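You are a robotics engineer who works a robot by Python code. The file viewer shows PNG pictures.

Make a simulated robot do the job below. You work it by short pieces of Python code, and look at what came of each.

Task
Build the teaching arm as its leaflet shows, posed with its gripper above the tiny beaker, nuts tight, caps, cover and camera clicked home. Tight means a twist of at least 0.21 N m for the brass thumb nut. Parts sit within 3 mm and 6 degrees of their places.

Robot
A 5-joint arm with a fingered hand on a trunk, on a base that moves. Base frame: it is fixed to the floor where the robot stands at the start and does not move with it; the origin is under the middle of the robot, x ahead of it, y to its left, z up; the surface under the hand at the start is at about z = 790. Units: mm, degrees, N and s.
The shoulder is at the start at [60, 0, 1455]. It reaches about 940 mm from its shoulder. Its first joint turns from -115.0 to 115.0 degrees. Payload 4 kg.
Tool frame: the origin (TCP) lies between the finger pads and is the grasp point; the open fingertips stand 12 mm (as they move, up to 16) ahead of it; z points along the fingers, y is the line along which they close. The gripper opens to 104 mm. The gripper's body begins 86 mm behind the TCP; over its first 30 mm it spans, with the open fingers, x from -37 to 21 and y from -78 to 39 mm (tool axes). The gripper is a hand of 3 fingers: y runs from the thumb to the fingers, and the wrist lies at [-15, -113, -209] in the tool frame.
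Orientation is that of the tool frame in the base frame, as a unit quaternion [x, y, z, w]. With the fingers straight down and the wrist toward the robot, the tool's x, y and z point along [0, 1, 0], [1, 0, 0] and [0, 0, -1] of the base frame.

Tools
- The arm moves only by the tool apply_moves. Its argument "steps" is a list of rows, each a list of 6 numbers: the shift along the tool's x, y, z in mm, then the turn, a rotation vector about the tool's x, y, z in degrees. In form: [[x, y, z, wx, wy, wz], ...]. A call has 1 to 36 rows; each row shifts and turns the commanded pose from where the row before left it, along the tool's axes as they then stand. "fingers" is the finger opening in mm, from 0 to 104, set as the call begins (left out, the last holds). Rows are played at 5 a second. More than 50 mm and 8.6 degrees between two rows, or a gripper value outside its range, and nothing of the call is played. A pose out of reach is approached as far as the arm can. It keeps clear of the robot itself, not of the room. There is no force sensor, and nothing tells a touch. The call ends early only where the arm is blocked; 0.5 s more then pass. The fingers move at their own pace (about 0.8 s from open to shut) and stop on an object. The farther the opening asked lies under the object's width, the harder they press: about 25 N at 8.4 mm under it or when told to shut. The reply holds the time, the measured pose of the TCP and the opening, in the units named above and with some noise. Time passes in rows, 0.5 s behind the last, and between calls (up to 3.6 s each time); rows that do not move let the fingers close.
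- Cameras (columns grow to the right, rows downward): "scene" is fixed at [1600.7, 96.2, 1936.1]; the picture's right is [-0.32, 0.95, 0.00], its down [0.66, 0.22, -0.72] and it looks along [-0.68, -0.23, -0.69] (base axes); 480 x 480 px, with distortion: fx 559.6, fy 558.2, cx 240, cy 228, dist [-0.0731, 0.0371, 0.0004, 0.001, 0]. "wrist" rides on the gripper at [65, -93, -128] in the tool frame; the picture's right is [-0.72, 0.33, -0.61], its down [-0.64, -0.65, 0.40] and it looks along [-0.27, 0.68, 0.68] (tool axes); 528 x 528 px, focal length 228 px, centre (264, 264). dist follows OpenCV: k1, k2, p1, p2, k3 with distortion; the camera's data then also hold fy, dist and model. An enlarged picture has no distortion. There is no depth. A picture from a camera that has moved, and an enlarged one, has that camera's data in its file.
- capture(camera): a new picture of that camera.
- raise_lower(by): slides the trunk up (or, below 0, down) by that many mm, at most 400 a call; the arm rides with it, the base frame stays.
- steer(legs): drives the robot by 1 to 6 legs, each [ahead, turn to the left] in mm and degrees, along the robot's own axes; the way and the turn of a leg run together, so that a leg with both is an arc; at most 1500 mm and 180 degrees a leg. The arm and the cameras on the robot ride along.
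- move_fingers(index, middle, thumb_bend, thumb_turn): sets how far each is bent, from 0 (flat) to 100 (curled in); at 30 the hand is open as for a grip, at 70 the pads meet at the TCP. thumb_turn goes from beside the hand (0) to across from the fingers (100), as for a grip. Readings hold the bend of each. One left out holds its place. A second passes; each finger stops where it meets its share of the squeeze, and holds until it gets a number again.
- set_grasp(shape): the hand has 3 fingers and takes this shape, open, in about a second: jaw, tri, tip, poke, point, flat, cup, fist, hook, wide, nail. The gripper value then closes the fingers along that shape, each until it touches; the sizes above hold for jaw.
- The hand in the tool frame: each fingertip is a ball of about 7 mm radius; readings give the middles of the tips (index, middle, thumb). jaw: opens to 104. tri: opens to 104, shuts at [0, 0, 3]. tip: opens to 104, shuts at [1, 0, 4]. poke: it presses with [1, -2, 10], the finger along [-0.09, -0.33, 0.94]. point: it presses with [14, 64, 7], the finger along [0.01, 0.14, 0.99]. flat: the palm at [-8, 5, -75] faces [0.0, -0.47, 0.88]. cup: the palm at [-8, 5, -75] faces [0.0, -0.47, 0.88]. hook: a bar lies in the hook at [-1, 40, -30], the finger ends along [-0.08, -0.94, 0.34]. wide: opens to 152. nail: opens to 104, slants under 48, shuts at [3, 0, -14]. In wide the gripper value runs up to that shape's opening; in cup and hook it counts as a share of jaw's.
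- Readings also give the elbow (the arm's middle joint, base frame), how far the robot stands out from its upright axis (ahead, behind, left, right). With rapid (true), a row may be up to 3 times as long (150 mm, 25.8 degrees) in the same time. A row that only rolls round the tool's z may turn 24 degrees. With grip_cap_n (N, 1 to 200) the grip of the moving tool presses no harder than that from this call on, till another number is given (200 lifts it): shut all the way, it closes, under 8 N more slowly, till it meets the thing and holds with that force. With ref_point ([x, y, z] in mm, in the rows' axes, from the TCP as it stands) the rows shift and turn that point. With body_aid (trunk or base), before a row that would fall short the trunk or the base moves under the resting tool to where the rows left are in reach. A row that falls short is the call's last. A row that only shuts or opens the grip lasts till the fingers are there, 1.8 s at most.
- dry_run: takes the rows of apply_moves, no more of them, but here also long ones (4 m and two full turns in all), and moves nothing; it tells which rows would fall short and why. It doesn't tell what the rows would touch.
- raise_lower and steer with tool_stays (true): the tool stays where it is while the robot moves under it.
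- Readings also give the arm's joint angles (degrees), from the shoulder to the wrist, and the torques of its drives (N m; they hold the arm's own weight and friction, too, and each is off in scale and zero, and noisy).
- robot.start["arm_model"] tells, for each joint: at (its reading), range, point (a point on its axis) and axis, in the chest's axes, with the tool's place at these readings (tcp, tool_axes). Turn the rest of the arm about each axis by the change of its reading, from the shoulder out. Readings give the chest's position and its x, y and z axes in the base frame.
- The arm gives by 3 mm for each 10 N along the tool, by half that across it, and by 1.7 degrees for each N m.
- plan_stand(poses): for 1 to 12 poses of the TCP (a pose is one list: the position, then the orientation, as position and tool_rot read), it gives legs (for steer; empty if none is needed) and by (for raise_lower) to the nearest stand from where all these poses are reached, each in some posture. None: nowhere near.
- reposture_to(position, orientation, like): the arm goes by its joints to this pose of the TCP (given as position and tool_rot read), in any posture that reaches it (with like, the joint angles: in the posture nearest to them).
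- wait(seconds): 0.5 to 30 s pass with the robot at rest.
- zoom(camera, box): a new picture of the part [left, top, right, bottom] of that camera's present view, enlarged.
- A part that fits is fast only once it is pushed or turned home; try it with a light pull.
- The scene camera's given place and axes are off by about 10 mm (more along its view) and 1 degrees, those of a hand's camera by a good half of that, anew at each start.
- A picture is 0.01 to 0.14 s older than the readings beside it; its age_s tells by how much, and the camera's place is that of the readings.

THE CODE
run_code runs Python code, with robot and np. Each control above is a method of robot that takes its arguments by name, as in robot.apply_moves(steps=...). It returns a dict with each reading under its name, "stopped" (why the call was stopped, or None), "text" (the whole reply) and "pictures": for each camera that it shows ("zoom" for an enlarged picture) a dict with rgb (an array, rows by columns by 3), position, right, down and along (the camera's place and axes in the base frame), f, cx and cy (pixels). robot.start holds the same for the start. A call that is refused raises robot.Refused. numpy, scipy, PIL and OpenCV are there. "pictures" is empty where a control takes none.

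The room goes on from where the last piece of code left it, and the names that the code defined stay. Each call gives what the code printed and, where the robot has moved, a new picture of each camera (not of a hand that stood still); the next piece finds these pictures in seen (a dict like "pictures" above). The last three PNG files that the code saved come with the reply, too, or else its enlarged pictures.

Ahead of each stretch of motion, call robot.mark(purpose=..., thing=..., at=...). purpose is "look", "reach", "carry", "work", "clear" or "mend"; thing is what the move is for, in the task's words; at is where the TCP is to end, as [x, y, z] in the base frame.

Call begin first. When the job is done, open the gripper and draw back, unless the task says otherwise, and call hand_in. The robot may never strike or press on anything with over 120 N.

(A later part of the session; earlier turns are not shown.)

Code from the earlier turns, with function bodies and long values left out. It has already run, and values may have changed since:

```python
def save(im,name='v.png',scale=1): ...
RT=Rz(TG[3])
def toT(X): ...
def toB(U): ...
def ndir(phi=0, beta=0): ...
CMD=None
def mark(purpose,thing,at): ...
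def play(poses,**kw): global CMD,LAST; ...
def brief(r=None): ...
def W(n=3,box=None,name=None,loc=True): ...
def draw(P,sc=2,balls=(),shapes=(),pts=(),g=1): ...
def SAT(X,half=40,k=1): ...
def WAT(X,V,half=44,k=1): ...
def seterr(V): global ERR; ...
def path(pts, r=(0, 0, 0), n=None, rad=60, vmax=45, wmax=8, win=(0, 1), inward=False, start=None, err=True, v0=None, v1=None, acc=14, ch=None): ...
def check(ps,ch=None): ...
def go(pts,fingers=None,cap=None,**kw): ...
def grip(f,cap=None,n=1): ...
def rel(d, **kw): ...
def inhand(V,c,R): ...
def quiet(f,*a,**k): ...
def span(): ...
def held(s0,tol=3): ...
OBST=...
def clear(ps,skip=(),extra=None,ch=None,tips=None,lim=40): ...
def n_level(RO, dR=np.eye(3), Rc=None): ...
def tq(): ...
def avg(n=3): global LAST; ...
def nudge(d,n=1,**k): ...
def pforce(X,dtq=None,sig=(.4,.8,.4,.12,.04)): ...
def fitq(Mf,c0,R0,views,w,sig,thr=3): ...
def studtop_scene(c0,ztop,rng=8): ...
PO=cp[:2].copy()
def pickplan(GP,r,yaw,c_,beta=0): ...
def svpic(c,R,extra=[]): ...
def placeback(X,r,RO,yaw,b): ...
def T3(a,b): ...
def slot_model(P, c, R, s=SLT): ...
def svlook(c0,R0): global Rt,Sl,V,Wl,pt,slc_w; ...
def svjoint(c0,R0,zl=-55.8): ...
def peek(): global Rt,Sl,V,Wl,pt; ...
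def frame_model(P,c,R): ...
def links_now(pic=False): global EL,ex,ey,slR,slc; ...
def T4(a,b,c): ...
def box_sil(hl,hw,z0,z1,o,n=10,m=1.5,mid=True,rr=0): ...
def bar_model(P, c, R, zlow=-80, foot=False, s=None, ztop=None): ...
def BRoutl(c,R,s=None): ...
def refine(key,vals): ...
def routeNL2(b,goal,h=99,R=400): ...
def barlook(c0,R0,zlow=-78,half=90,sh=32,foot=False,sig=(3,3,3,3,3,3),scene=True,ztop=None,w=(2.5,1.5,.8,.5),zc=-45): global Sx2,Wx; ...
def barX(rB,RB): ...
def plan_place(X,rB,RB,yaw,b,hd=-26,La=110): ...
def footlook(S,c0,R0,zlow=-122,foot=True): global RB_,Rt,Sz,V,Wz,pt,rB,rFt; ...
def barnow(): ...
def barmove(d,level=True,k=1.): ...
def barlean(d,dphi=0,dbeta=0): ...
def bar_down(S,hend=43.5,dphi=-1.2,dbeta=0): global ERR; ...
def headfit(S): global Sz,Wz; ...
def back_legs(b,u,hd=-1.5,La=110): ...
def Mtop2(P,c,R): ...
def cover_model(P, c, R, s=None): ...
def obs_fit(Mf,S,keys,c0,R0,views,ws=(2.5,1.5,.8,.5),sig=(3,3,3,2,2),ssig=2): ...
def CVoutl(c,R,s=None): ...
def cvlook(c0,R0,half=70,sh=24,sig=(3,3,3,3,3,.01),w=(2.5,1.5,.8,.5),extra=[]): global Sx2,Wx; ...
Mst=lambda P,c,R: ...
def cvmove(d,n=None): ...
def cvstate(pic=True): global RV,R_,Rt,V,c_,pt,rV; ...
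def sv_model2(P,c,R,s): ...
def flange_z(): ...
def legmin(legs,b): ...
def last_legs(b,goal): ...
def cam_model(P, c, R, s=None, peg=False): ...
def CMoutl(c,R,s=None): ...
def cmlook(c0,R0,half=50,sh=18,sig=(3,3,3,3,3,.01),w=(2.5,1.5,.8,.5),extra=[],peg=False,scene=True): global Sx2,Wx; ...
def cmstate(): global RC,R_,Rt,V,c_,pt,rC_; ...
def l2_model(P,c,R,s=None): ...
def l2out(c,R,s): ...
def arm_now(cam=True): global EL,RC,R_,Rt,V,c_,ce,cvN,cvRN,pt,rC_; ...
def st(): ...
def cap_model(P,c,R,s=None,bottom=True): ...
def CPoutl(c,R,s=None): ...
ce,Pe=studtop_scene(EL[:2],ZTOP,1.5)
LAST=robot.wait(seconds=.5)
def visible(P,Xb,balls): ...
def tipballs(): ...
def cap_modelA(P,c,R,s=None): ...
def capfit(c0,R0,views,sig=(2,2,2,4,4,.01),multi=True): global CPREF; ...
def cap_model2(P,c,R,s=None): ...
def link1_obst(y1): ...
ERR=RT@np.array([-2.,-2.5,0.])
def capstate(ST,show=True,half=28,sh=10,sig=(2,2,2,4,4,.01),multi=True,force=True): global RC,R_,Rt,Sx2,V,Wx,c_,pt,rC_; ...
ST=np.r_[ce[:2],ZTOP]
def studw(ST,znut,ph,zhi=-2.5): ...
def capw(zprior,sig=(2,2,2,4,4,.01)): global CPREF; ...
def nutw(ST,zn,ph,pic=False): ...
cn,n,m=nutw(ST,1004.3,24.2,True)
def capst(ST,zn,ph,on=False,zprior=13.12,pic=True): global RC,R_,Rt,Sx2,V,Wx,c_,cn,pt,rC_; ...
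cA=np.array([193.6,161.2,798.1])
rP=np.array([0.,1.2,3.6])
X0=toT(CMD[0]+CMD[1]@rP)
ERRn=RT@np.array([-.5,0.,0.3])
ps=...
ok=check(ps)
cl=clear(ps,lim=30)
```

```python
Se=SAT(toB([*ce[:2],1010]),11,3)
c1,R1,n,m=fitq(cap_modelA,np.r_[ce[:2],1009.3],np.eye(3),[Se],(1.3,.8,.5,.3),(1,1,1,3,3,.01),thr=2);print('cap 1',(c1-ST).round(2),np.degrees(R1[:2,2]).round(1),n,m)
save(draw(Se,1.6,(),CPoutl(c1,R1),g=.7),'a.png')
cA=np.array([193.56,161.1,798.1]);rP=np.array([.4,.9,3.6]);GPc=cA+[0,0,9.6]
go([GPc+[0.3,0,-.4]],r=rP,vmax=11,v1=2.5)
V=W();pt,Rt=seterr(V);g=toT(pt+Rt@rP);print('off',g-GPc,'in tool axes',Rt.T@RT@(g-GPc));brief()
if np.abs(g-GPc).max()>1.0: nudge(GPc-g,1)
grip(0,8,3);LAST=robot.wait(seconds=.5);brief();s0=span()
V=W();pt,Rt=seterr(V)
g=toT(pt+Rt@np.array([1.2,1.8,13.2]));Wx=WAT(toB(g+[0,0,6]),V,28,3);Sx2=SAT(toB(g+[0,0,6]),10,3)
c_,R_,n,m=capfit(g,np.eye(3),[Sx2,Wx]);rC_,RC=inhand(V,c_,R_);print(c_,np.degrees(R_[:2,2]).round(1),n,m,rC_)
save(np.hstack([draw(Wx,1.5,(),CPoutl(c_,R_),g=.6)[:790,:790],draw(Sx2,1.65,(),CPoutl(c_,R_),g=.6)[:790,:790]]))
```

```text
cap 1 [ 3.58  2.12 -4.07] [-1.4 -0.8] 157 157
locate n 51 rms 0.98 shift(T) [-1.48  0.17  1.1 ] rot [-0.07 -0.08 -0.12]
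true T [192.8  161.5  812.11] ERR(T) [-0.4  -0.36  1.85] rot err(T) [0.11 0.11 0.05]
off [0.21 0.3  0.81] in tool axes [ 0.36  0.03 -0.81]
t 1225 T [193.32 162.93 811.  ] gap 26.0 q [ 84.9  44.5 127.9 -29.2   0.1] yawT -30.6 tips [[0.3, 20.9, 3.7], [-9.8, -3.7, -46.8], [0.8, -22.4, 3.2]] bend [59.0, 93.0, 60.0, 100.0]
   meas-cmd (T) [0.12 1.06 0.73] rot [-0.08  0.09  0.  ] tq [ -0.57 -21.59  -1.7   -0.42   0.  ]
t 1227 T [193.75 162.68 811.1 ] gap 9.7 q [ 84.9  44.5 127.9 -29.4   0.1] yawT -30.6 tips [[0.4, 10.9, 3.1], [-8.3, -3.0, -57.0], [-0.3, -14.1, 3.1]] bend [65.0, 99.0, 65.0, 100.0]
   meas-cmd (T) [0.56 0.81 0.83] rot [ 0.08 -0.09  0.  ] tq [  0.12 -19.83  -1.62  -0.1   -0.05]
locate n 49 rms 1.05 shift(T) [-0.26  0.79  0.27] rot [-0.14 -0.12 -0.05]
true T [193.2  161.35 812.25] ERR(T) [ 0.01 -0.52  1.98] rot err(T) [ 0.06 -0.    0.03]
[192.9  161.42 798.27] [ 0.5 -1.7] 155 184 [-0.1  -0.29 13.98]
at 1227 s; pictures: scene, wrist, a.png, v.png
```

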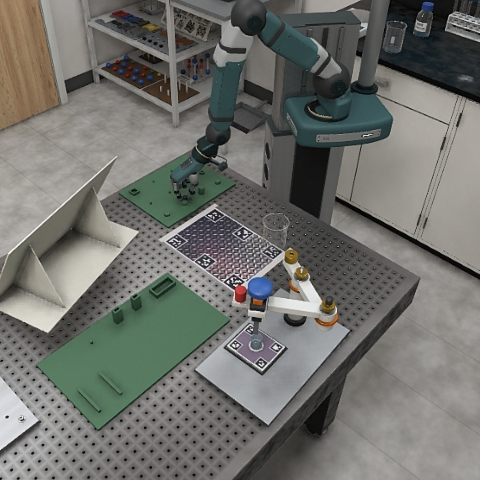

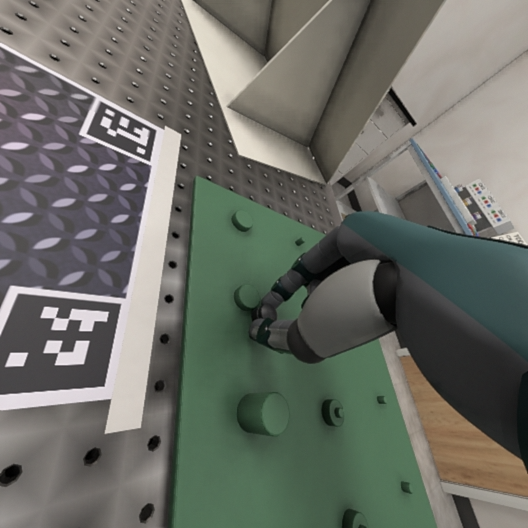

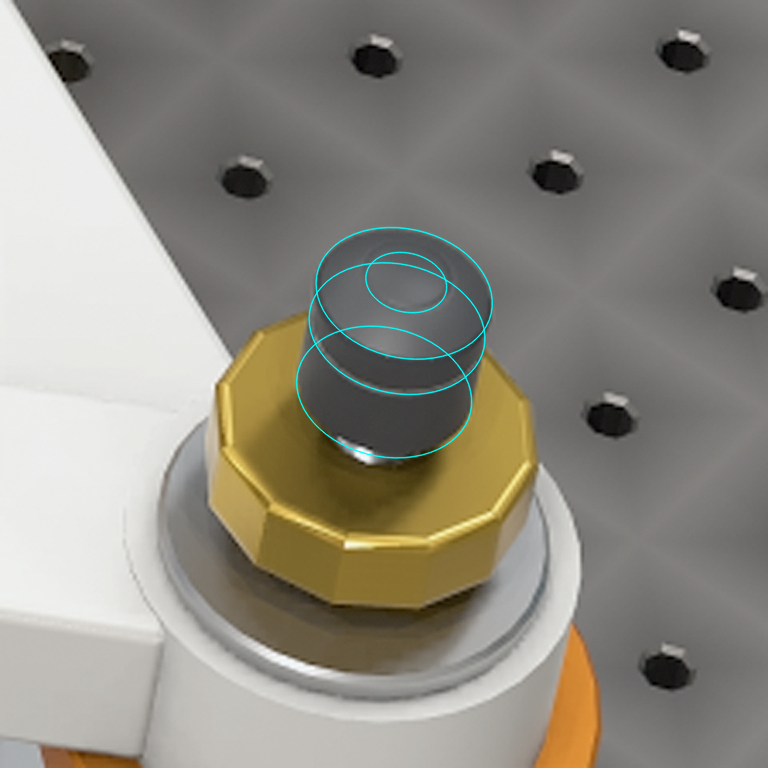

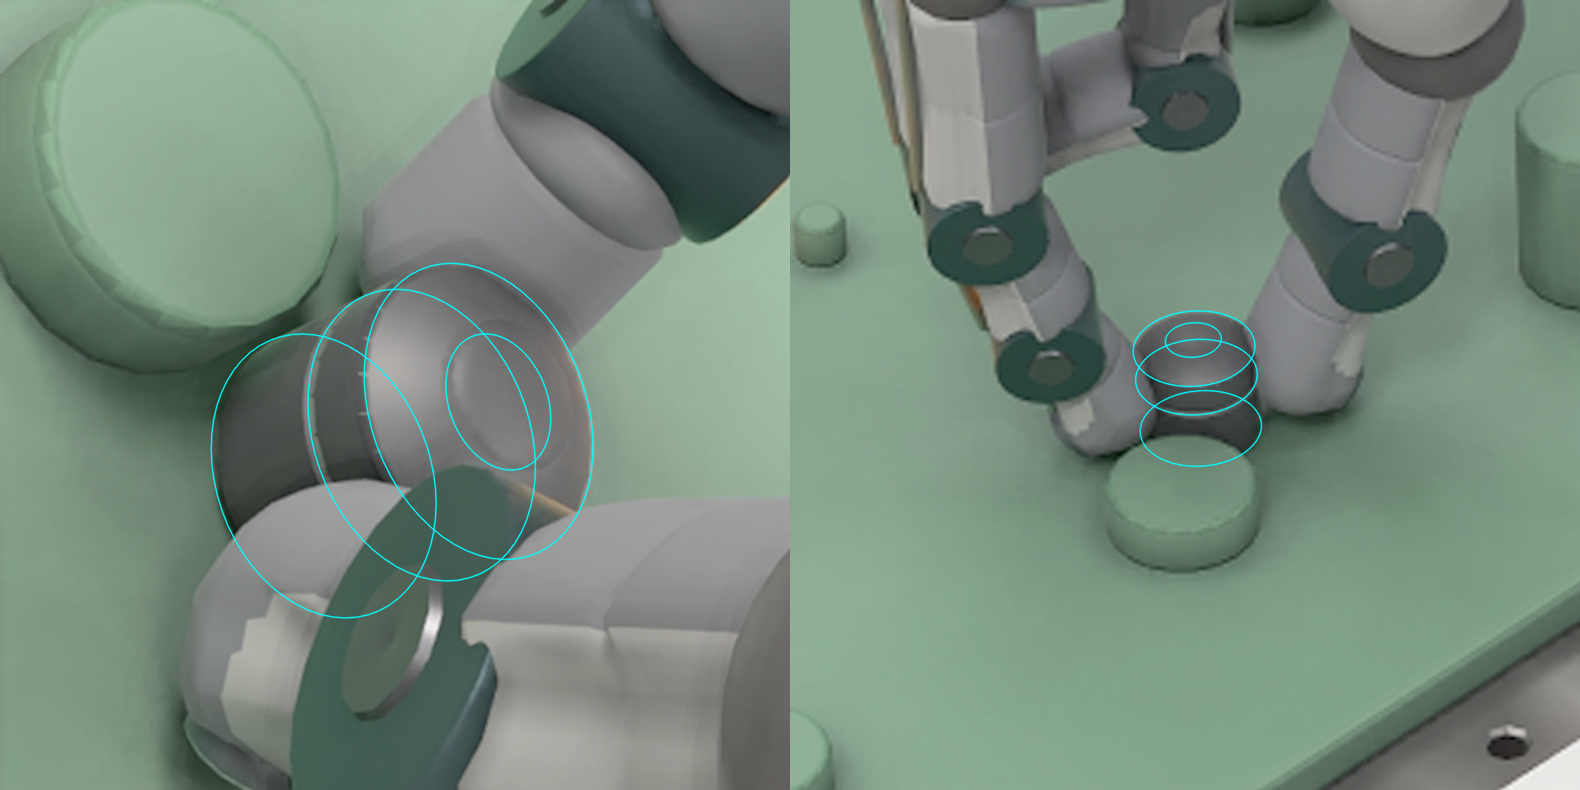

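```python
mark('carry','black cap',toB([*PO,990.8+14]))
rel([[0,0,10],[3,8,45]],vmax=15,v0=3,rad=6);held(s0,3)
V=W();pt,Rt=seterr(V)
g=toT(pt+Rt@rC_);Wx=WAT(toB(g+[0,0,6]),V,28,3);Sx2=SAT(toB(g+[0,0,6]),10,3)
c_,R_,n,m=capfit(g,RT.T@Rt@RC,[Sx2,Wx]);rC_,RC=inhand(V,c_,R_);print(c_,np.degrees(R_[:2,2]).round(1),n,m,rC_);zA=rC_[2]
save(np.hstack([draw(Wx,1.5,(),CPoutl(c_,R_),g=.6)[:790,:790],draw(Sx2,1.65,(),CPoutl(c_,R_),g=.6)[:790,:790]]),'a.png')
cp,Pp=studtop_scene(PO,990.8,1.5);ST1=np.r_[cp[:2],990.8];OBST.pop('capA')
if np.degrees(np.arccos(R_[2,2]))<6 and n>.8*m:
    nC=n_level(RC,Rt@CMD[1].T);nC=(nC*.8+ndir(0,0)*.2);nC/=np.linalg.norm(nC);print(nC)
    ERR=RT@np.array([-1.3,-2.2,-.3])
    HV=ST1+[0,0,6];CPX=[[*(rC_+RC@[0,0,7]),8]]
    ps=path([[235,300,990],[305,600,1045],HV+[-3,-10,34],HV],r=rC_,n=nC,rad=80,v1=2.5,vmax=45,acc=11)
    ok=check(ps);cl=clear(ps,extra=CPX,lim=40)
    if ok and cl>3:
        play(ps);held(s0,3);brief()
        b0,_,_=avg(2)
        capst(ST1,976.6,25.6,zprior=zA)
```

```text
locate n 78 rms 0.47 shift(T) [ 0.47  0.18 -0.34] rot [-0.12  0.07 -0.02]
true T [195.55 169.64 855.51] ERR(T) [-0.64 -0.22  0.24] rot err(T) [ 0.13 -0.08 -0.12]
[195.07 169.96 841.86] [ 0.3 -1.5] 209 220 [ 0.   -0.58 13.65]
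[328.29 710.17 990.8 ] 55 55
[ 0.02 -0.01  1.  ]
rows 20 q range [ 24.35  10.37  95.55 -24.    -1.51] [ 83.9   36.25 134.24  15.51  -0.02] ok
clear {'post': (36, 20, 35), 'stud': (5, 20, 35), 'pegT': (37, 0, 12), 'stubA': (37, 0, 35), 'w1': (19, 20, 35), 'cw': (32, 20, 12), 'L1_-30': (37, 20, 12), 'L1_-15': (34, 20, 35), 'L1_0': (34, 20, 35), 'L1_15': (34, 20, 35), 'L1_30': (37, 20, 35), 'L1hub': (34, 20, 35), 'nut1': (19, 20, 35)}
t 1232 T [ 330.04  712.81 1010.  ] gap 8.0 q [24.3 33.6 95.4 13.1 -1.4] yawT 31.3 tips [[0.7, 11.2, 5.4], [-9.4, -2.1, -59.1], [1.1, -14.0, 3.1]] bend [65.0, 100.0, 65.0, 100.0]
   meas-cmd (T) [ 0.23  0.05 -0.75] rot [0.04 0.06 0.09] tq [ -0.3  -25.83  -5.92  -0.68   0.01]
cap - stud top [-1.14  0.21  5.67] | if on axis [0.01 0.09 4.35] tilt [ 0.6 -0.3] | nut [0.71 0.47] 87 89
   in hand [ 0.4 -0.2 13.6] F [-0.6 -0.2  0.4] ERR [-1.8 -2.1 -0.6] TCP z 1010.13 tips [[0.7, 11.2, 5.4], [1.1, -14.0, 3.1]]
at 1233 s; pictures: scene, wrist, a.png, v.png
```

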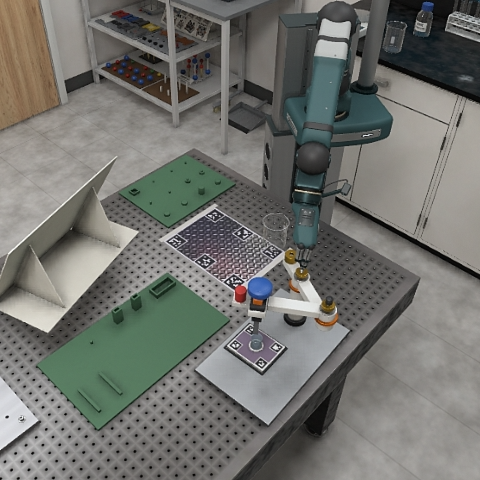

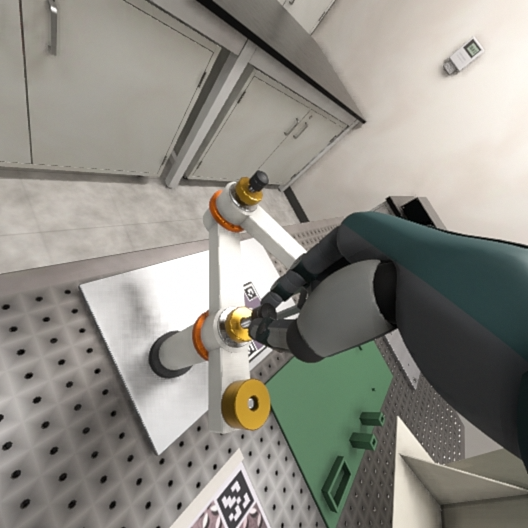

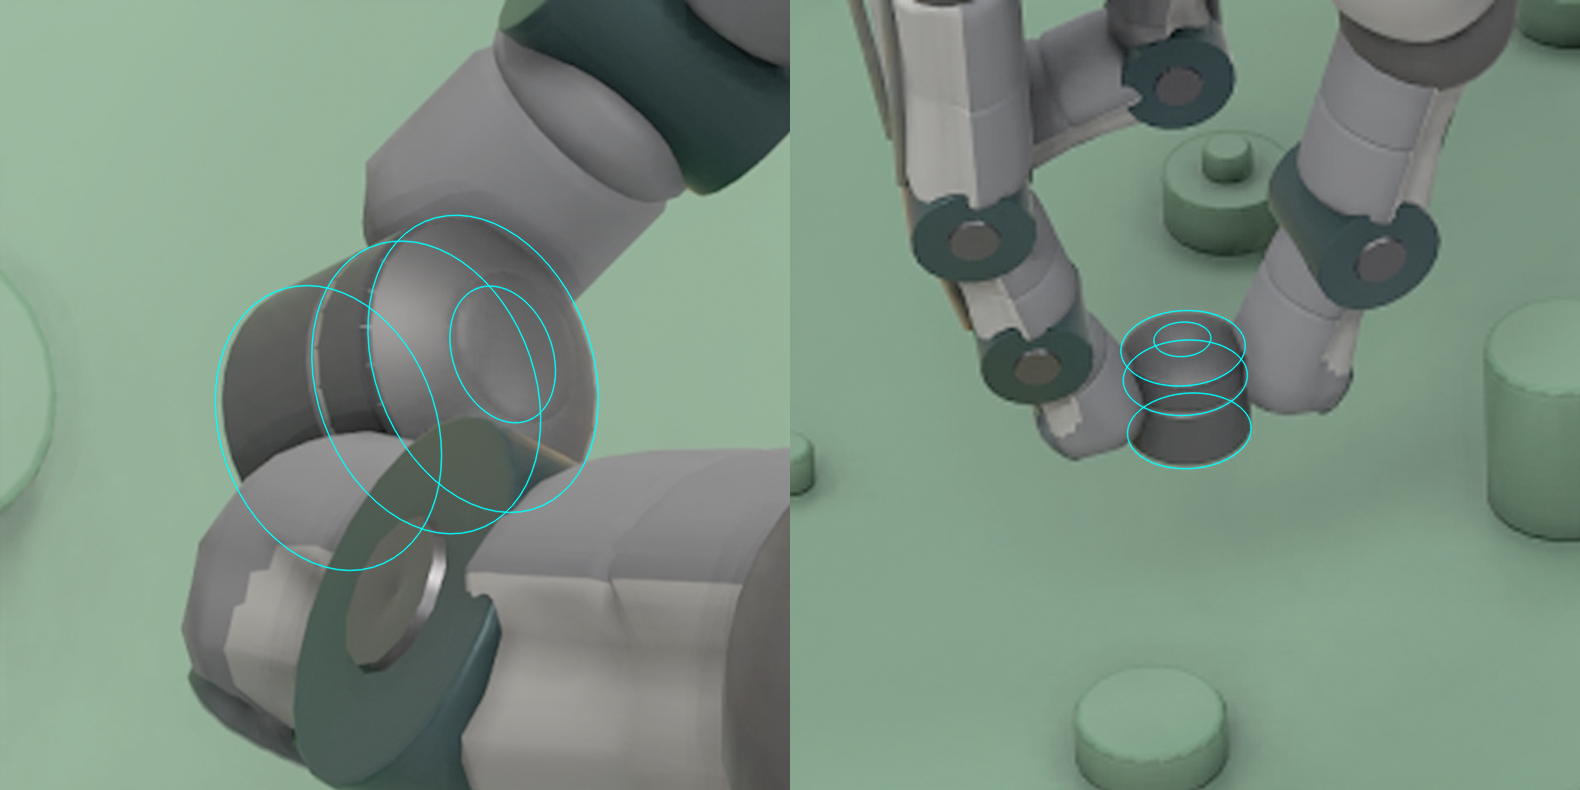

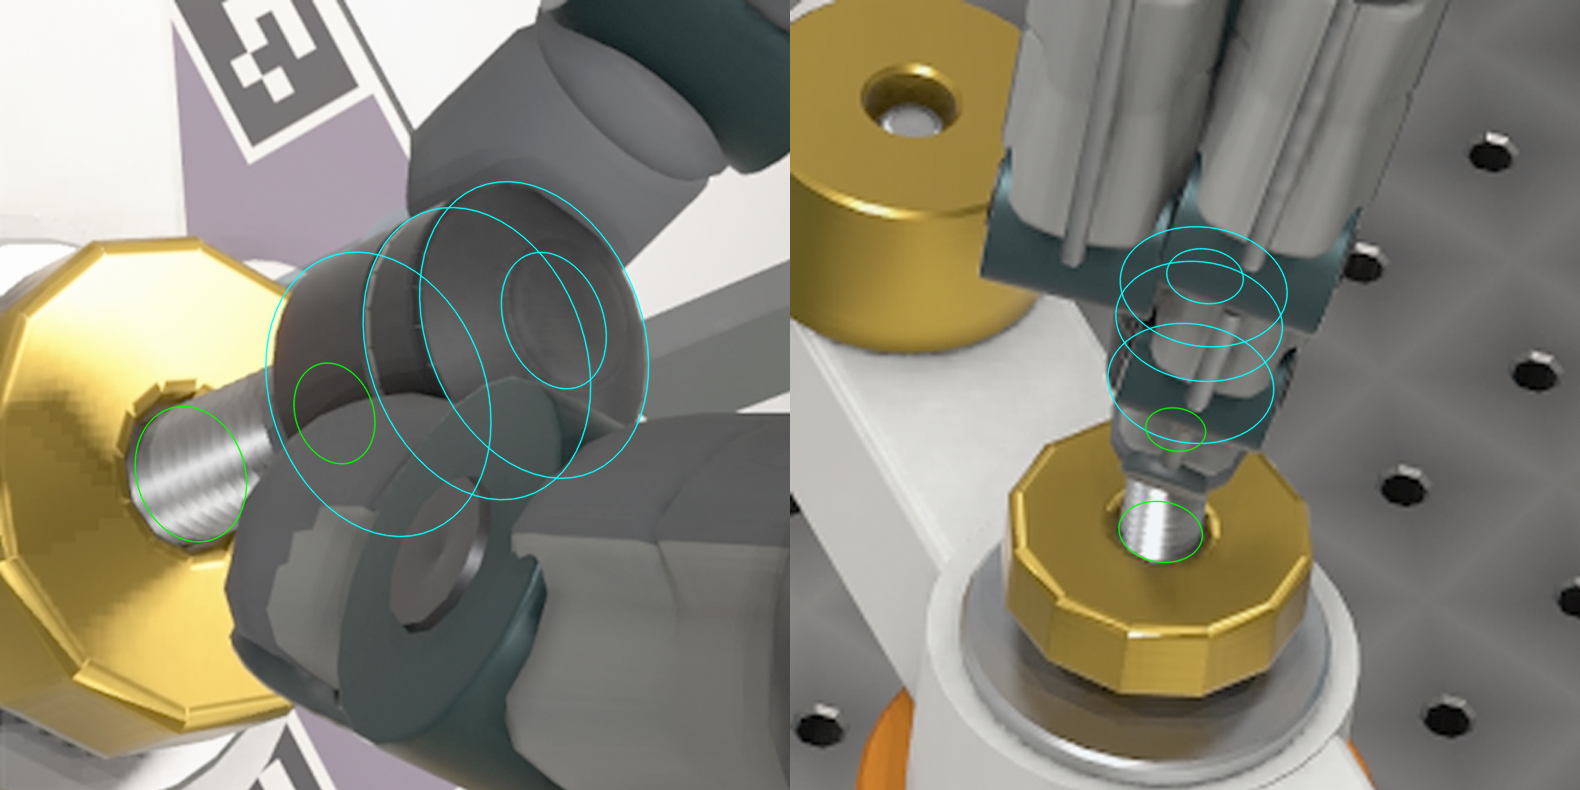

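```python
p0,R0=CMD;e=RT@np.array([1.1,-.2,0])
play([CMD]+[(p0+e+[0,0,-z],R0) for z in(1.5,3,4.5)]);capst(ST1,976.6,25.6,zprior=zA)
d=c_-np.r_[cn[:2],990.8]
if np.linalg.norm(d[:2])<1.0:
    b0=(b0+tq())/2
    p0,R0=CMD;e=RT@(-d*[.8,.8,0])
    play([CMD]+[(p0+e+[0,0,-z],R0) for z in(2,4,6)]);capst(ST1,976.6,25.6,zprior=zA)
```

```text
cap - stud top [ 0.32 -1.25  1.36] | if on axis [-0.13 -1.2   1.88] tilt [0.8 0.4] | nut [0.7  0.41] 88 90
   in hand [ 0.3 -0.4 13.6] F [ 0.6  0.4 -0.9] ERR [-1.4 -3.3 -0.4] TCP z 1005.82 tips [[0.7, 11.2, 5.4], [1.1, -14.0, 3.1]]
at 1234 s; pictures: scene, wrist, v.png
```

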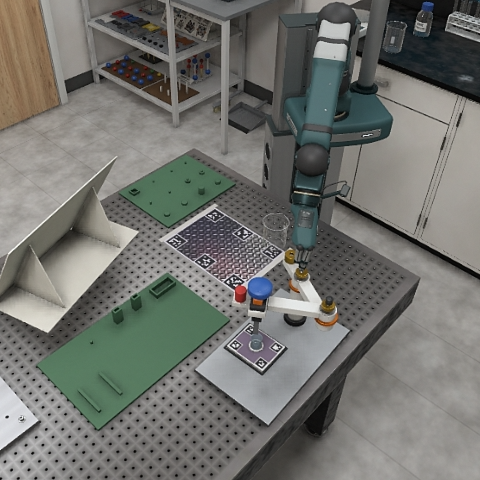

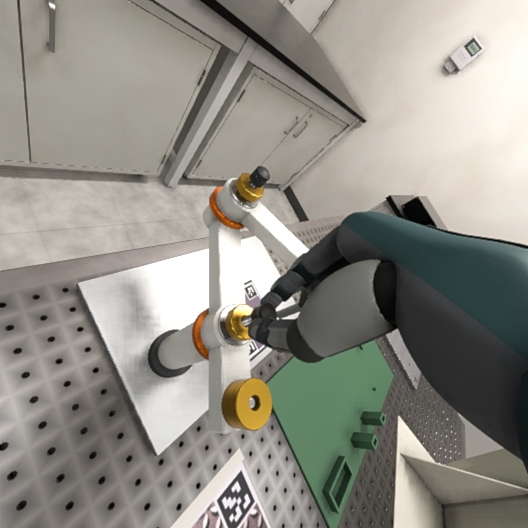

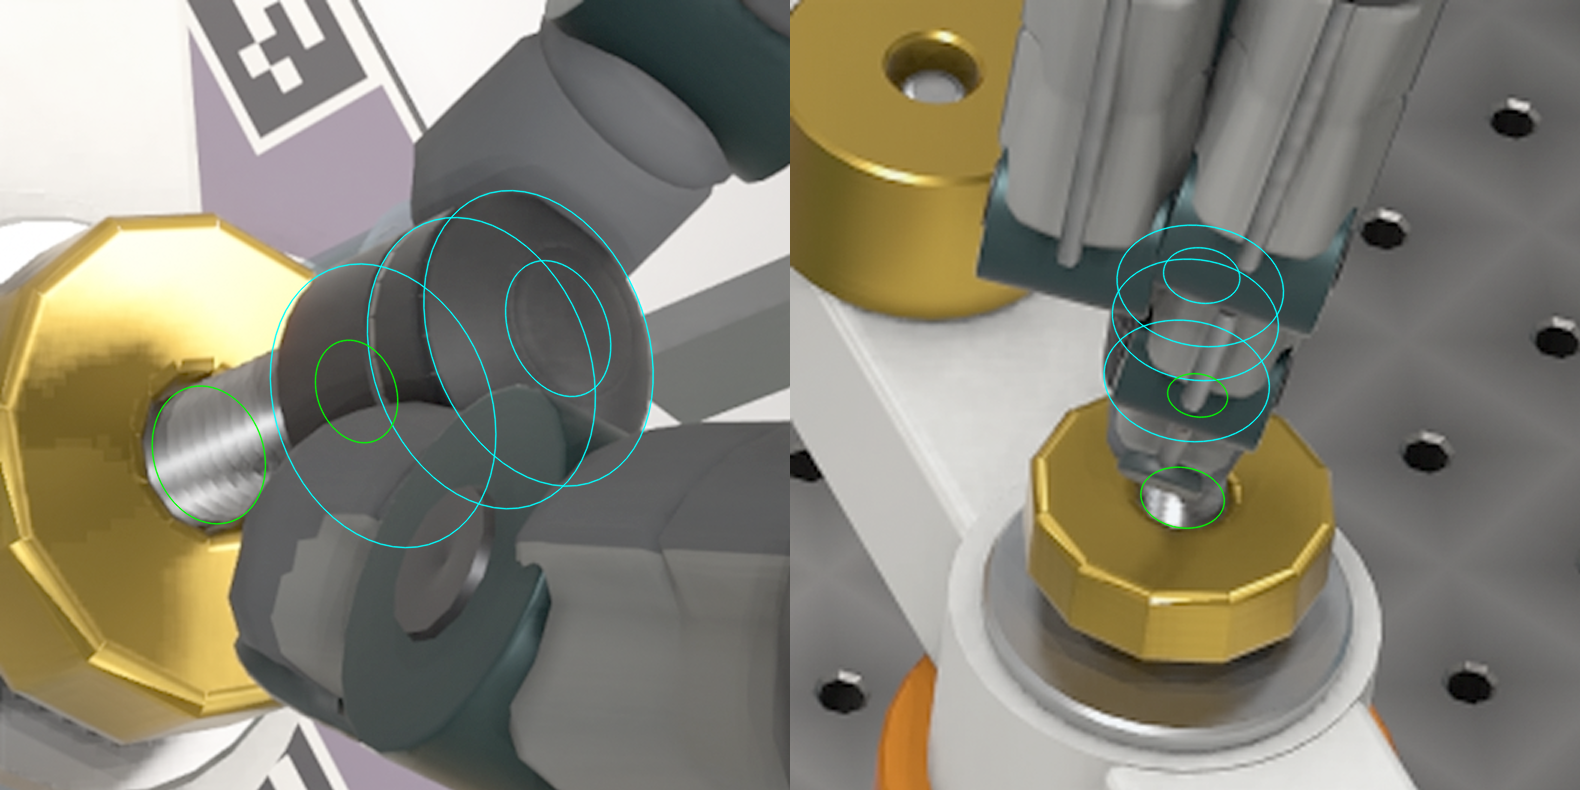

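```python
nudge([-.2,.8,-.8],1);capst(ST1,976.6,25.6,zprior=zA)
d=c_-np.r_[cn[:2],990.8]
if np.linalg.norm(d[:2])<.9:
    b0=(b0+tq())/2
    p0,R0=CMD;e=RT@(-d*[.4,.4,0])
    play([CMD]+[(p0+e+[0,0,-z],R0) for z in(1.5,3.5,5.5)]);capst(ST1,976.6,25.6,zprior=zA)
```

```text
cap - stud top [-0.33 -0.46  1.15] | if on axis [-0.05 -0.49  0.83] tilt [1.  0.8] | nut [0.65 0.47] 88 90
   in hand [ 0.3 -0.4 13.6] F [ 0.2 -0.2 -0.6] ERR [-1.9 -3.1  0.2] TCP z 1005.61 tips [[0.7, 11.2, 5.4], [1.1, -14.0, 3.1]]
cap - stud top [-0.19 -0.2  -4.13] | if on axis [-0.02 -0.22 -4.32] tilt [0.7 0.2] | nut [0.83 0.27] 83 86
   in hand [ 0.3 -0.3 13.6] F [ 0.7  0.2 -0.5] ERR [-1.7 -3.4  0.4] TCP z 1000.33 tips [[0.7, 11.2, 5.4], [1.1, -14.0, 3.1]]
at 1235 s; pictures: scene, wrist, v.png
```

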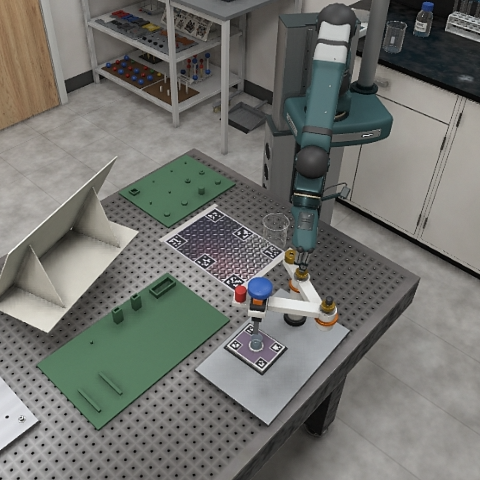

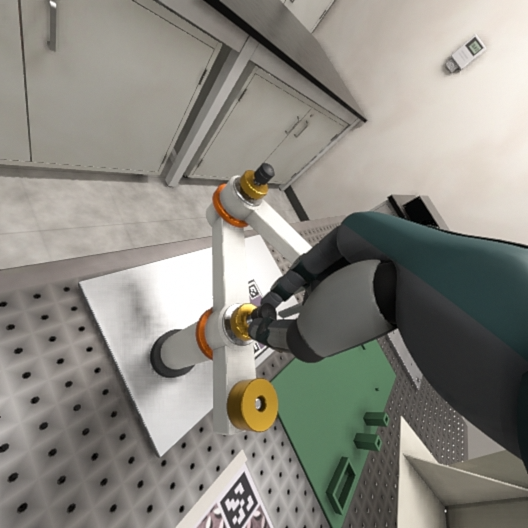

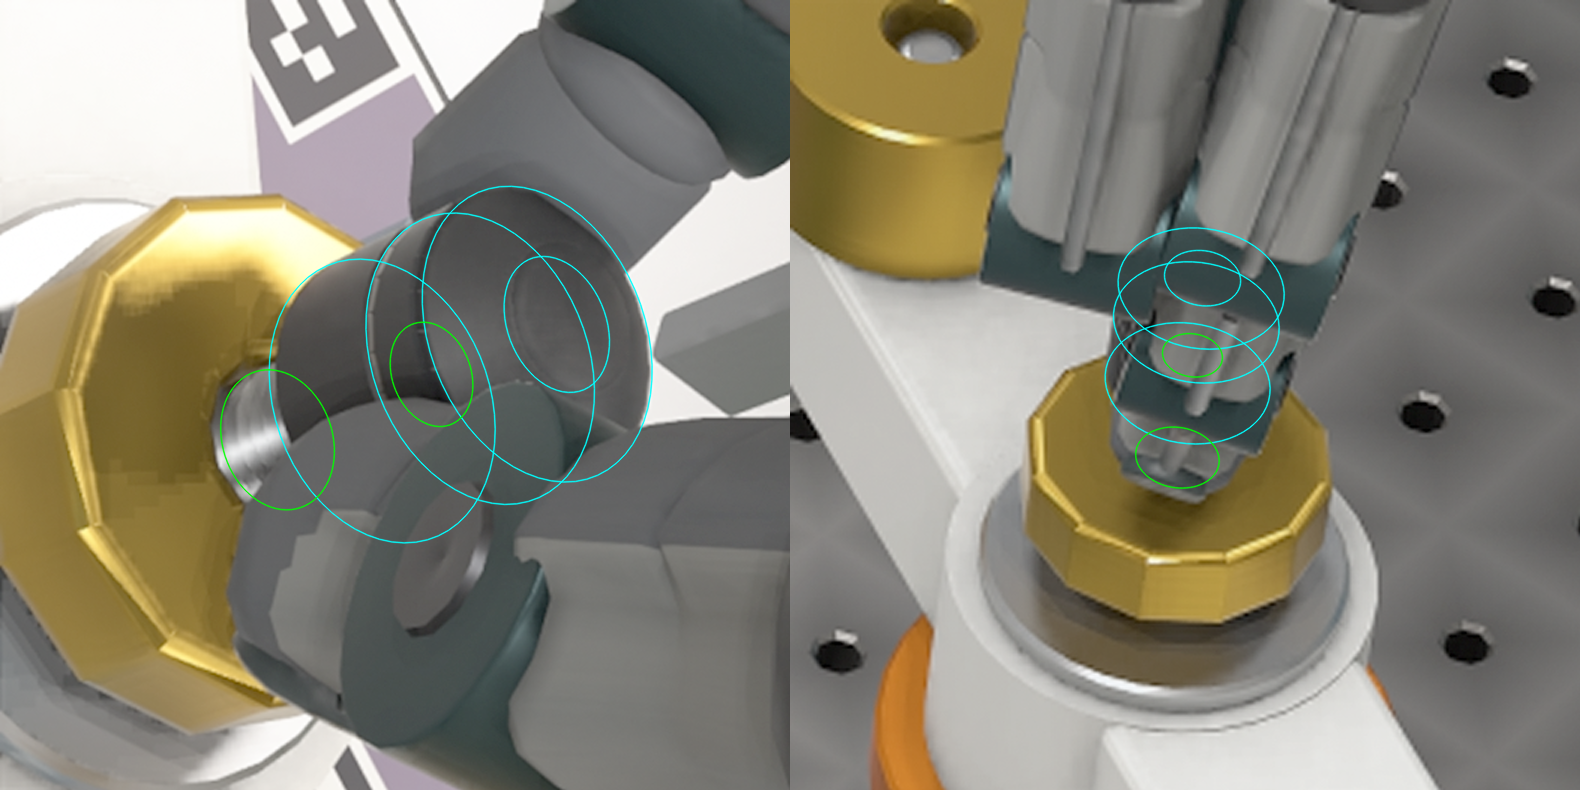

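```python
mark('work','black cap',CMD[0]+ERR+[0,0,-7])
p0,R0=CMD
play([CMD]+[(p0+[0,0,-z],R0) for z in(1.5,3.5,5.5,7.5)],fingers=0,grip_cap_n=16);capst(ST1,976.6,25.6,on=True,zprior=zA)
for k in range(3):
    F=pforce(c_+[0,0,8])[0]
    if -F[2]>14.5 or rC_[2]<9.3 or np.degrees(np.arccos(R_[2,2]))>3.5: break
    nudge([-.15*F[0],-.15*F[1],-3.2],2);capst(ST1,976.6,25.6,on=True,zprior=zA)
```

```text
cap - stud top [ 1.45  0.27 -9.17] | if on axis [ 0.04  0.41 -7.56] tilt [1.6 0.1] | nut [0.72 0.36] 75 77
   in hand [ 1.2 -0.7 12. ] F [-0.1  0.2 -4.5] ERR [-0.9 -3.2  2.8] TCP z 995.28 tips [[4.7, 10.1, 5.3], [-0.5, -13.5, 2.9]]
cap - stud top [  1.65  -0.02 -10.84] | if on axis [ 0.01  0.14 -8.98] tilt [ 1.1 -0.7] | nut [0.86 0.4 ] 72 74
   in hand [ 1.2 -0.4 11.8] F [  1.7   2.  -10. ] ERR [-1.  -3.6  4.3] TCP z 993.60 tips [[4.7, 8.7, 4.7], [1.3, -13.9, 3.2]]
code476:6: RuntimeWarning: invalid value encountered in arccos
  if -F[2]>14.5 or rC_[2]<9.3 or np.degrees(np.arccos(R_[2,2]))>3.5: break
cap - stud top [  3.67   0.36 -13.84] | if on axis [ 0.08  0.75 -9.86] tilt [-6.3  2.1] | nut [0.83 0.36] 73 75
   in hand [-0.6 -0.8  9.6] F [ 0.9 -2.5 -9.5] ERR [-1.2 -1.   4.5] TCP z 990.52 tips [[5.1, 7.8, 3.8], [5.4, -11.5, 3.1]]
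at 1238 s; pictures: scene, wrist, v.png
```

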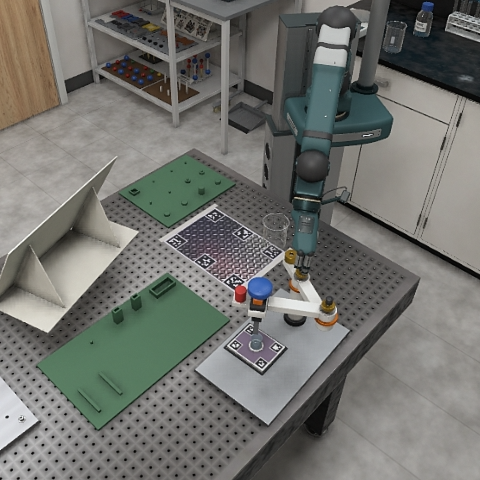

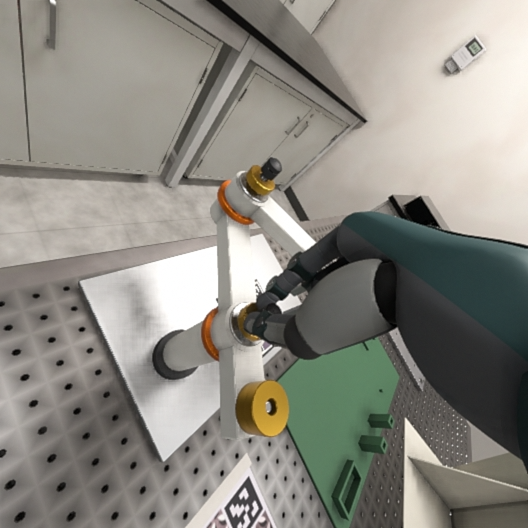

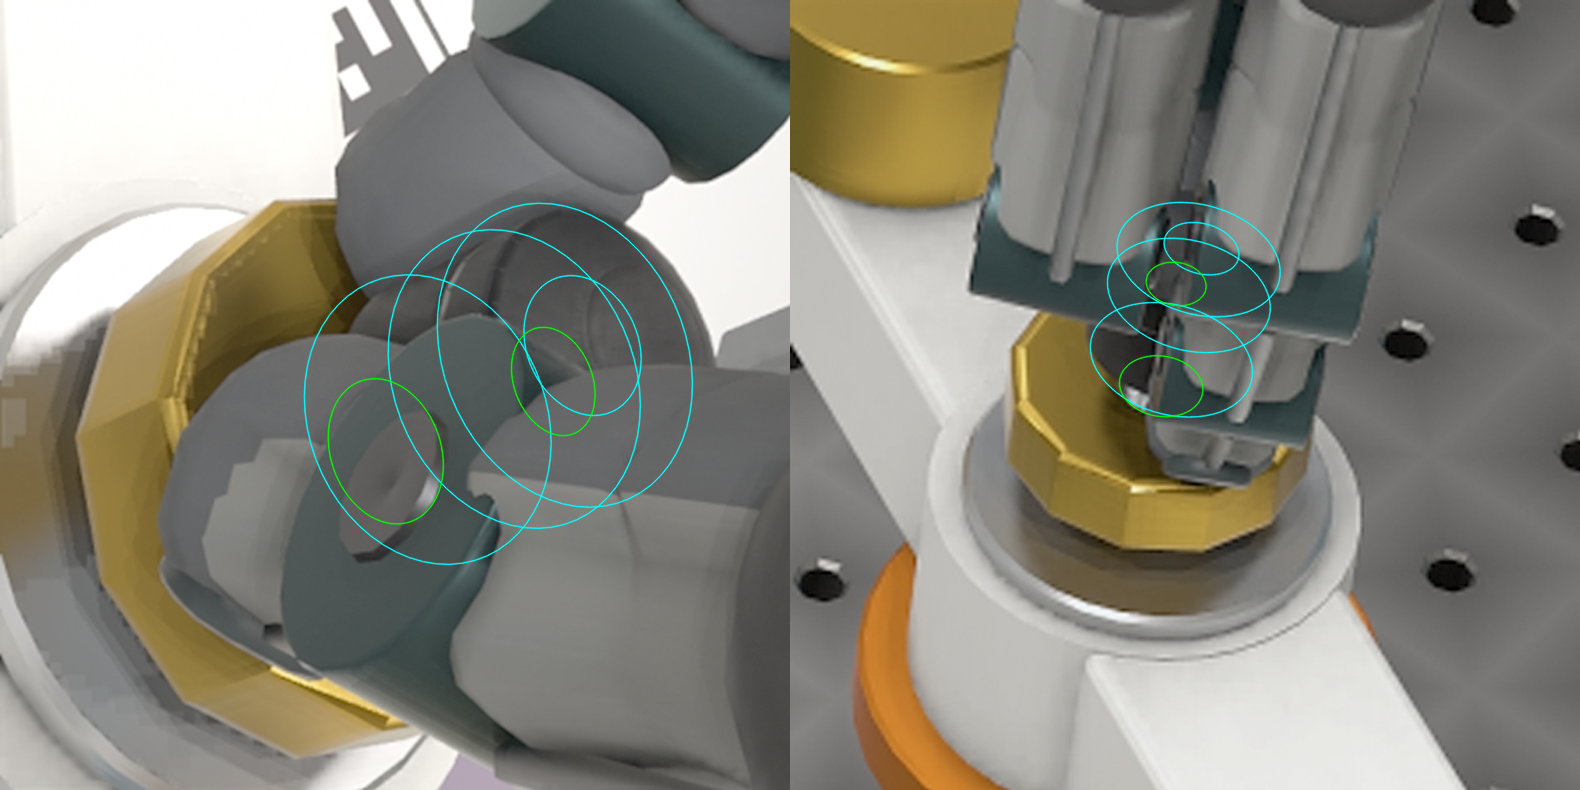

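```python
tx=RT.T@Rt[:,0];ty=RT.T@Rt[:,1]
p0,R0=CMD;e=RT@(-2.0*tx)
play([CMD]+[(p0+e*min(1,z/4)+[0,0,z],R0) for z in(2.5,5,7,8)],fingers=0,grip_cap_n=11)
RC=Rt.T@RT;rC_=Rt.T@(toB(ST1+[.8,.4,-8.9])-(CMD[0]+RT@[-1.5,-2.5,-2]))
capst(ST1,976.6,25.6,on=True,zprior=12)
```

```text
cap - stud top [ 10.45  -0.15 -10.66] | if on axis [0.11 0.98 0.1 ] tilt [-41.1   4.3] | nut [0.79 0.3 ] 72 73
   in hand [-0.6 -0.1  1. ] F [ -0.2 -10.5   4.6] ERR [-2.7  0.5 -2.2] TCP z 991.90 tips [[0.5, 10.8, 5.2], [9.2, -11.0, 4.0]]
at 1239 s; pictures: scene, wrist, v.png
```

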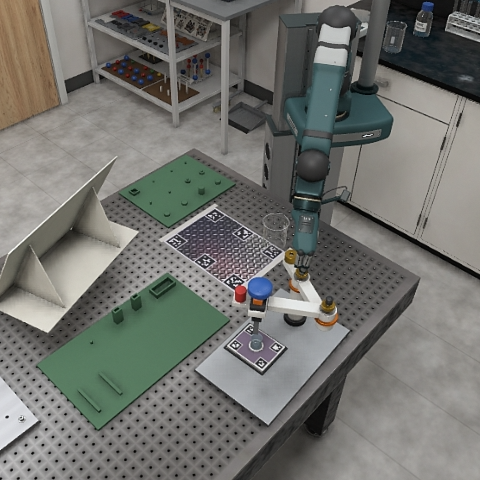

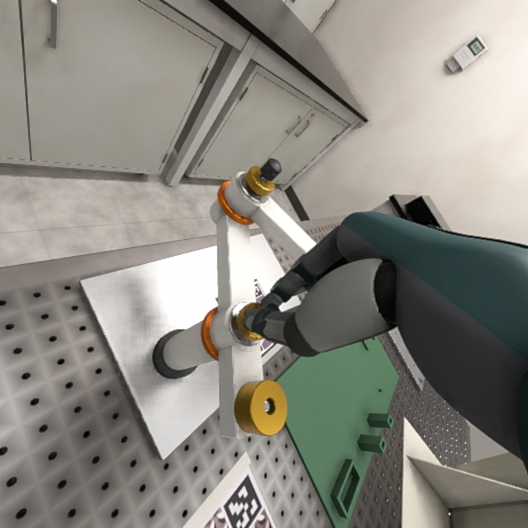

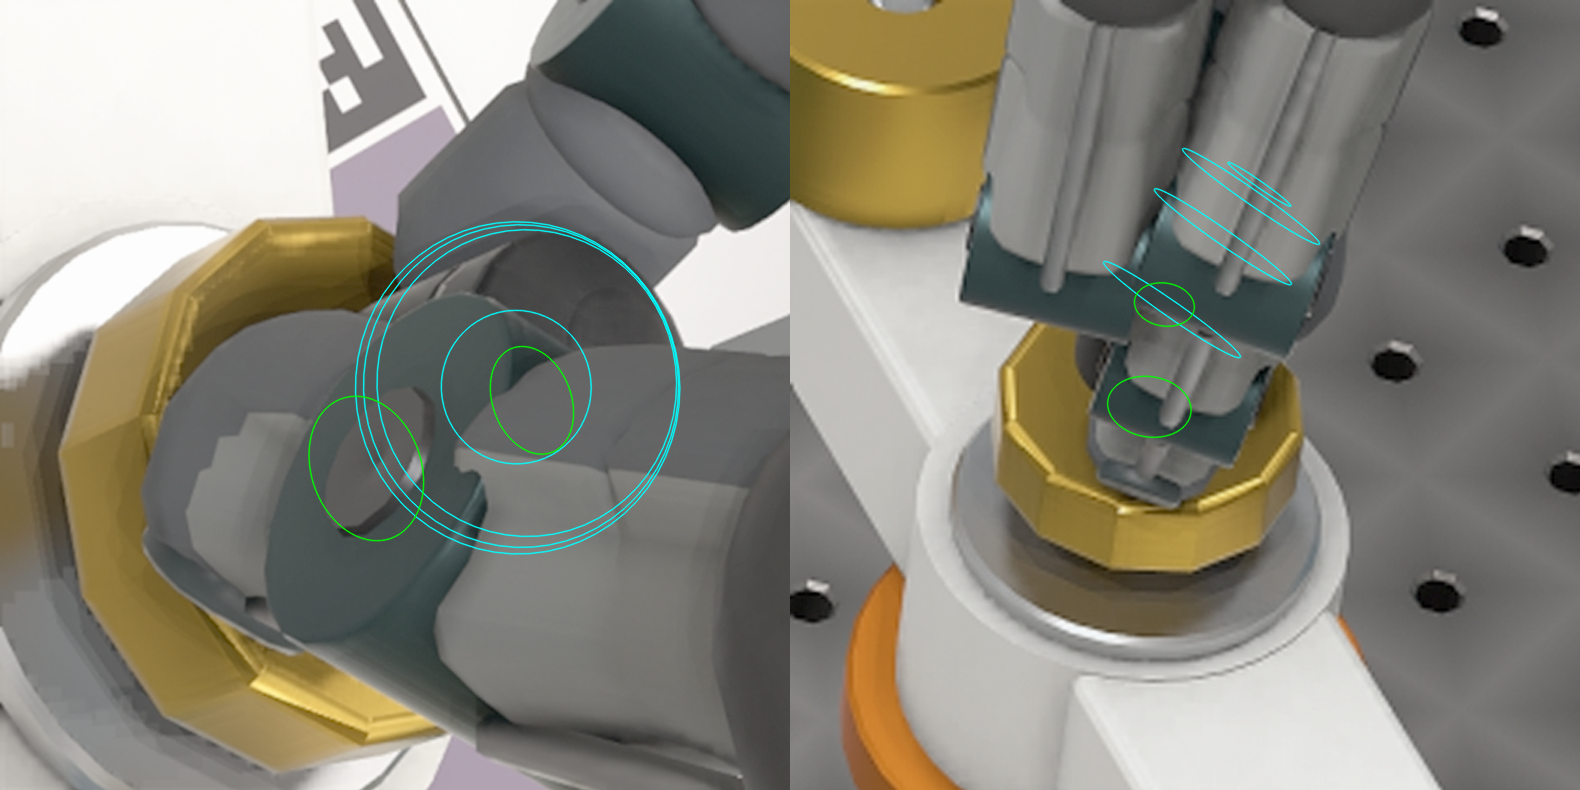

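```python
mark('mend','black cap',CMD[0]+RT@[-1.5,-2.5,0])
grip(26,None,2);brief()
V=W();pt,Rt=seterr(V)
def capon(ST,zn,ph,scene=True):
    global Wx,Sx2,c_,R_,cn,rC_,RC
    g=ST+[.7,.35,-8.9];Wx=WAT(toB(g+[0,0,3]),V,28,3);Sx2=SAT(toB(g+[0,0,3]),12,3)
    c_,R_,n,m=capfit(g,np.eye(3),[Wx],(1,1,1,3,3,.01));cn,n2,m2=nutw(ST,zn,ph);A=np.r_[cn[:2],ST[2]]
    o=toT(V['position']);d=c_-o;t=((A-o)[:2]@d[:2])/(d[:2]@d[:2]);c_=o+t*d;rC_,RC=inhand(V,c_,R_)
    print('cap on axis',(c_-A).round(2),'tilt',np.degrees(R_[:2,2]).round(1),n,m,'| nut',(cn-ST)[:2].round(2),n2,m2,'in hand',rC_.round(1),'F',pforce(c_+[0,0,8])[0].round(1),'ERR',(ERR@RT).round(1),LAST['fingertips'][::2])
    save(np.hstack([draw(Wx,1.5,(),CPoutl(c_,R_),g=.6)[:790,:790],draw(Sx2,1.65,(),CPoutl(c_,R_),g=.7)[:790,:790]]))
capon(ST1,976.6,25.6)
```

```text
t 1240 T [332.13 709.46 993.8 ] gap 28.0 q [24.5 35.3 95.8 11.1 -1.6] yawT 31.1 tips [[-0.4, 20.1, 4.1], [-9.0, -2.8, -48.7], [-0.5, -21.1, 2.5]] bend [60.0, 94.0, 59.0, 100.0]
   meas-cmd (T) [ 0.5  -2.04 -0.28] rot [ 0.01 -0.05 -0.08] tq [ -0.32 -25.51  -6.08  -0.57  -0.02]
locate n 70 rms 0.22 shift(T) [-1.97 -1.87 -0.68] rot [-0.05 -0.01 -0.05]
true T [330.18 707.78 993.35] ERR(T) [-1.46 -3.72 -0.73] rot err(T) [ 0.1  -0.05 -0.04]
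cap on axis [-0.   -0.02 -9.07] tilt [ 1.6 -0.2] 154 161 | nut [0.83 0.33] 83 84 in hand [ 3.   0.3 11.6] F [ 0.2 -0.  -0.1] ERR [-1.5 -3.7 -0.7] [[-0.4, 20.1, 4.1], [-0.5, -21.1, 2.5]]
at 1240 s; pictures: scene, wrist, v.png
```

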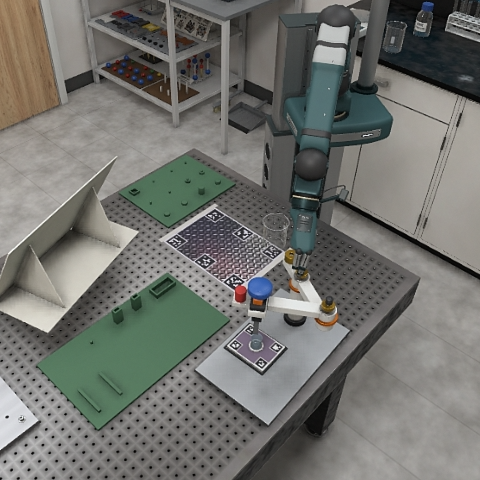

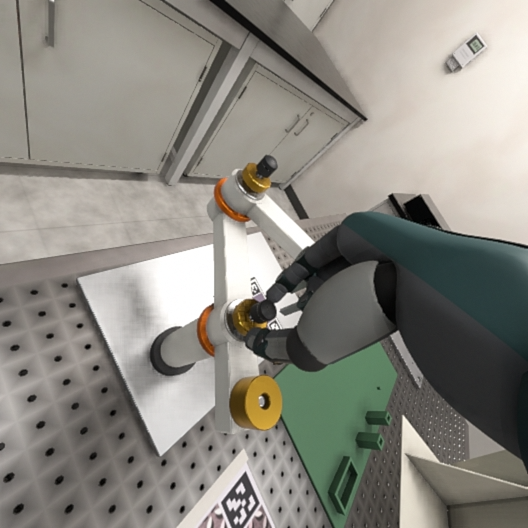

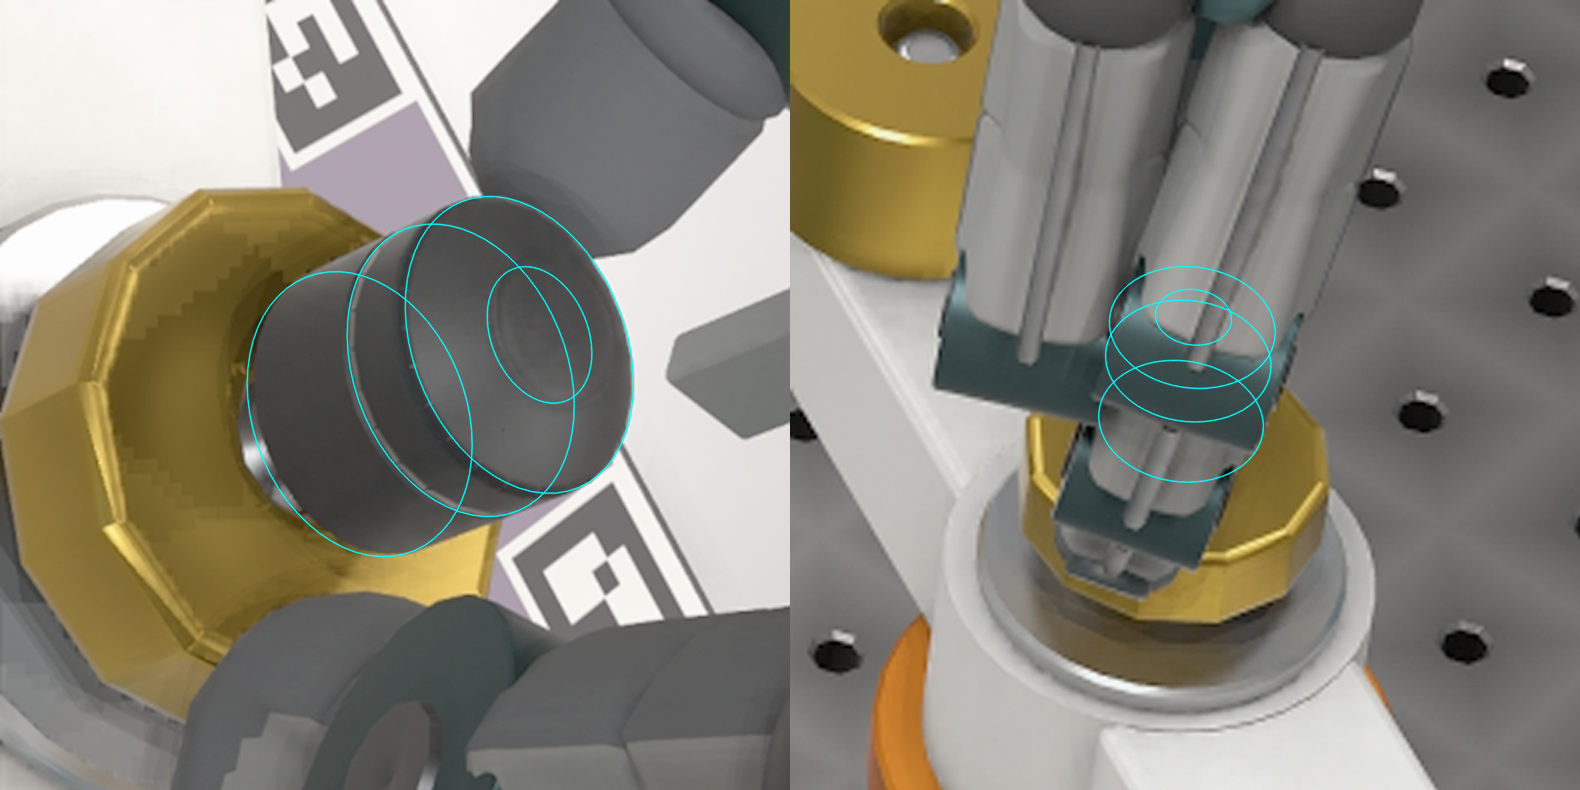

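```python
mark('work','black cap',CMD[0]+ERR+[0,0,2])
nudge(2.0*tx-.4*ty,1)
grip(0,8,3);LAST=robot.wait(seconds=.5);V=quiet(W);pt,Rt=quiet(seterr,V);capon(ST1,976.6,25.6)
nudge([0,0,3.2],2);V=quiet(W);pt,Rt=quiet(seterr,V);capon(ST1,976.6,25.6)
```

```text
cap on axis [ 0.01  0.15 -8.95] tilt [ 1.  -0.8] 105 106 | nut [0.66 0.44] 77 79 in hand [ 1.1  0.2 11.1] F [-2.6 -1.1  1.3] ERR [-1.1 -3.2 -1.1] [[1.0, 11.8, 4.2], [-0.5, -13.2, 2.1]]
cap on axis [ 0.01  0.13 -8.97] tilt [ 1.1 -0.6] 104 105 | nut [0.71 0.4 ] 81 81 in hand [ 1.1  0.6 12.2] F [-3.5 -2.5  5.4] ERR [-1.4 -3.5 -3.3] [[1.0, 11.8, 4.2], [-0.5, -13.2, 2.1]]
at 1244 s; pictures: scene, wrist, v.png
```

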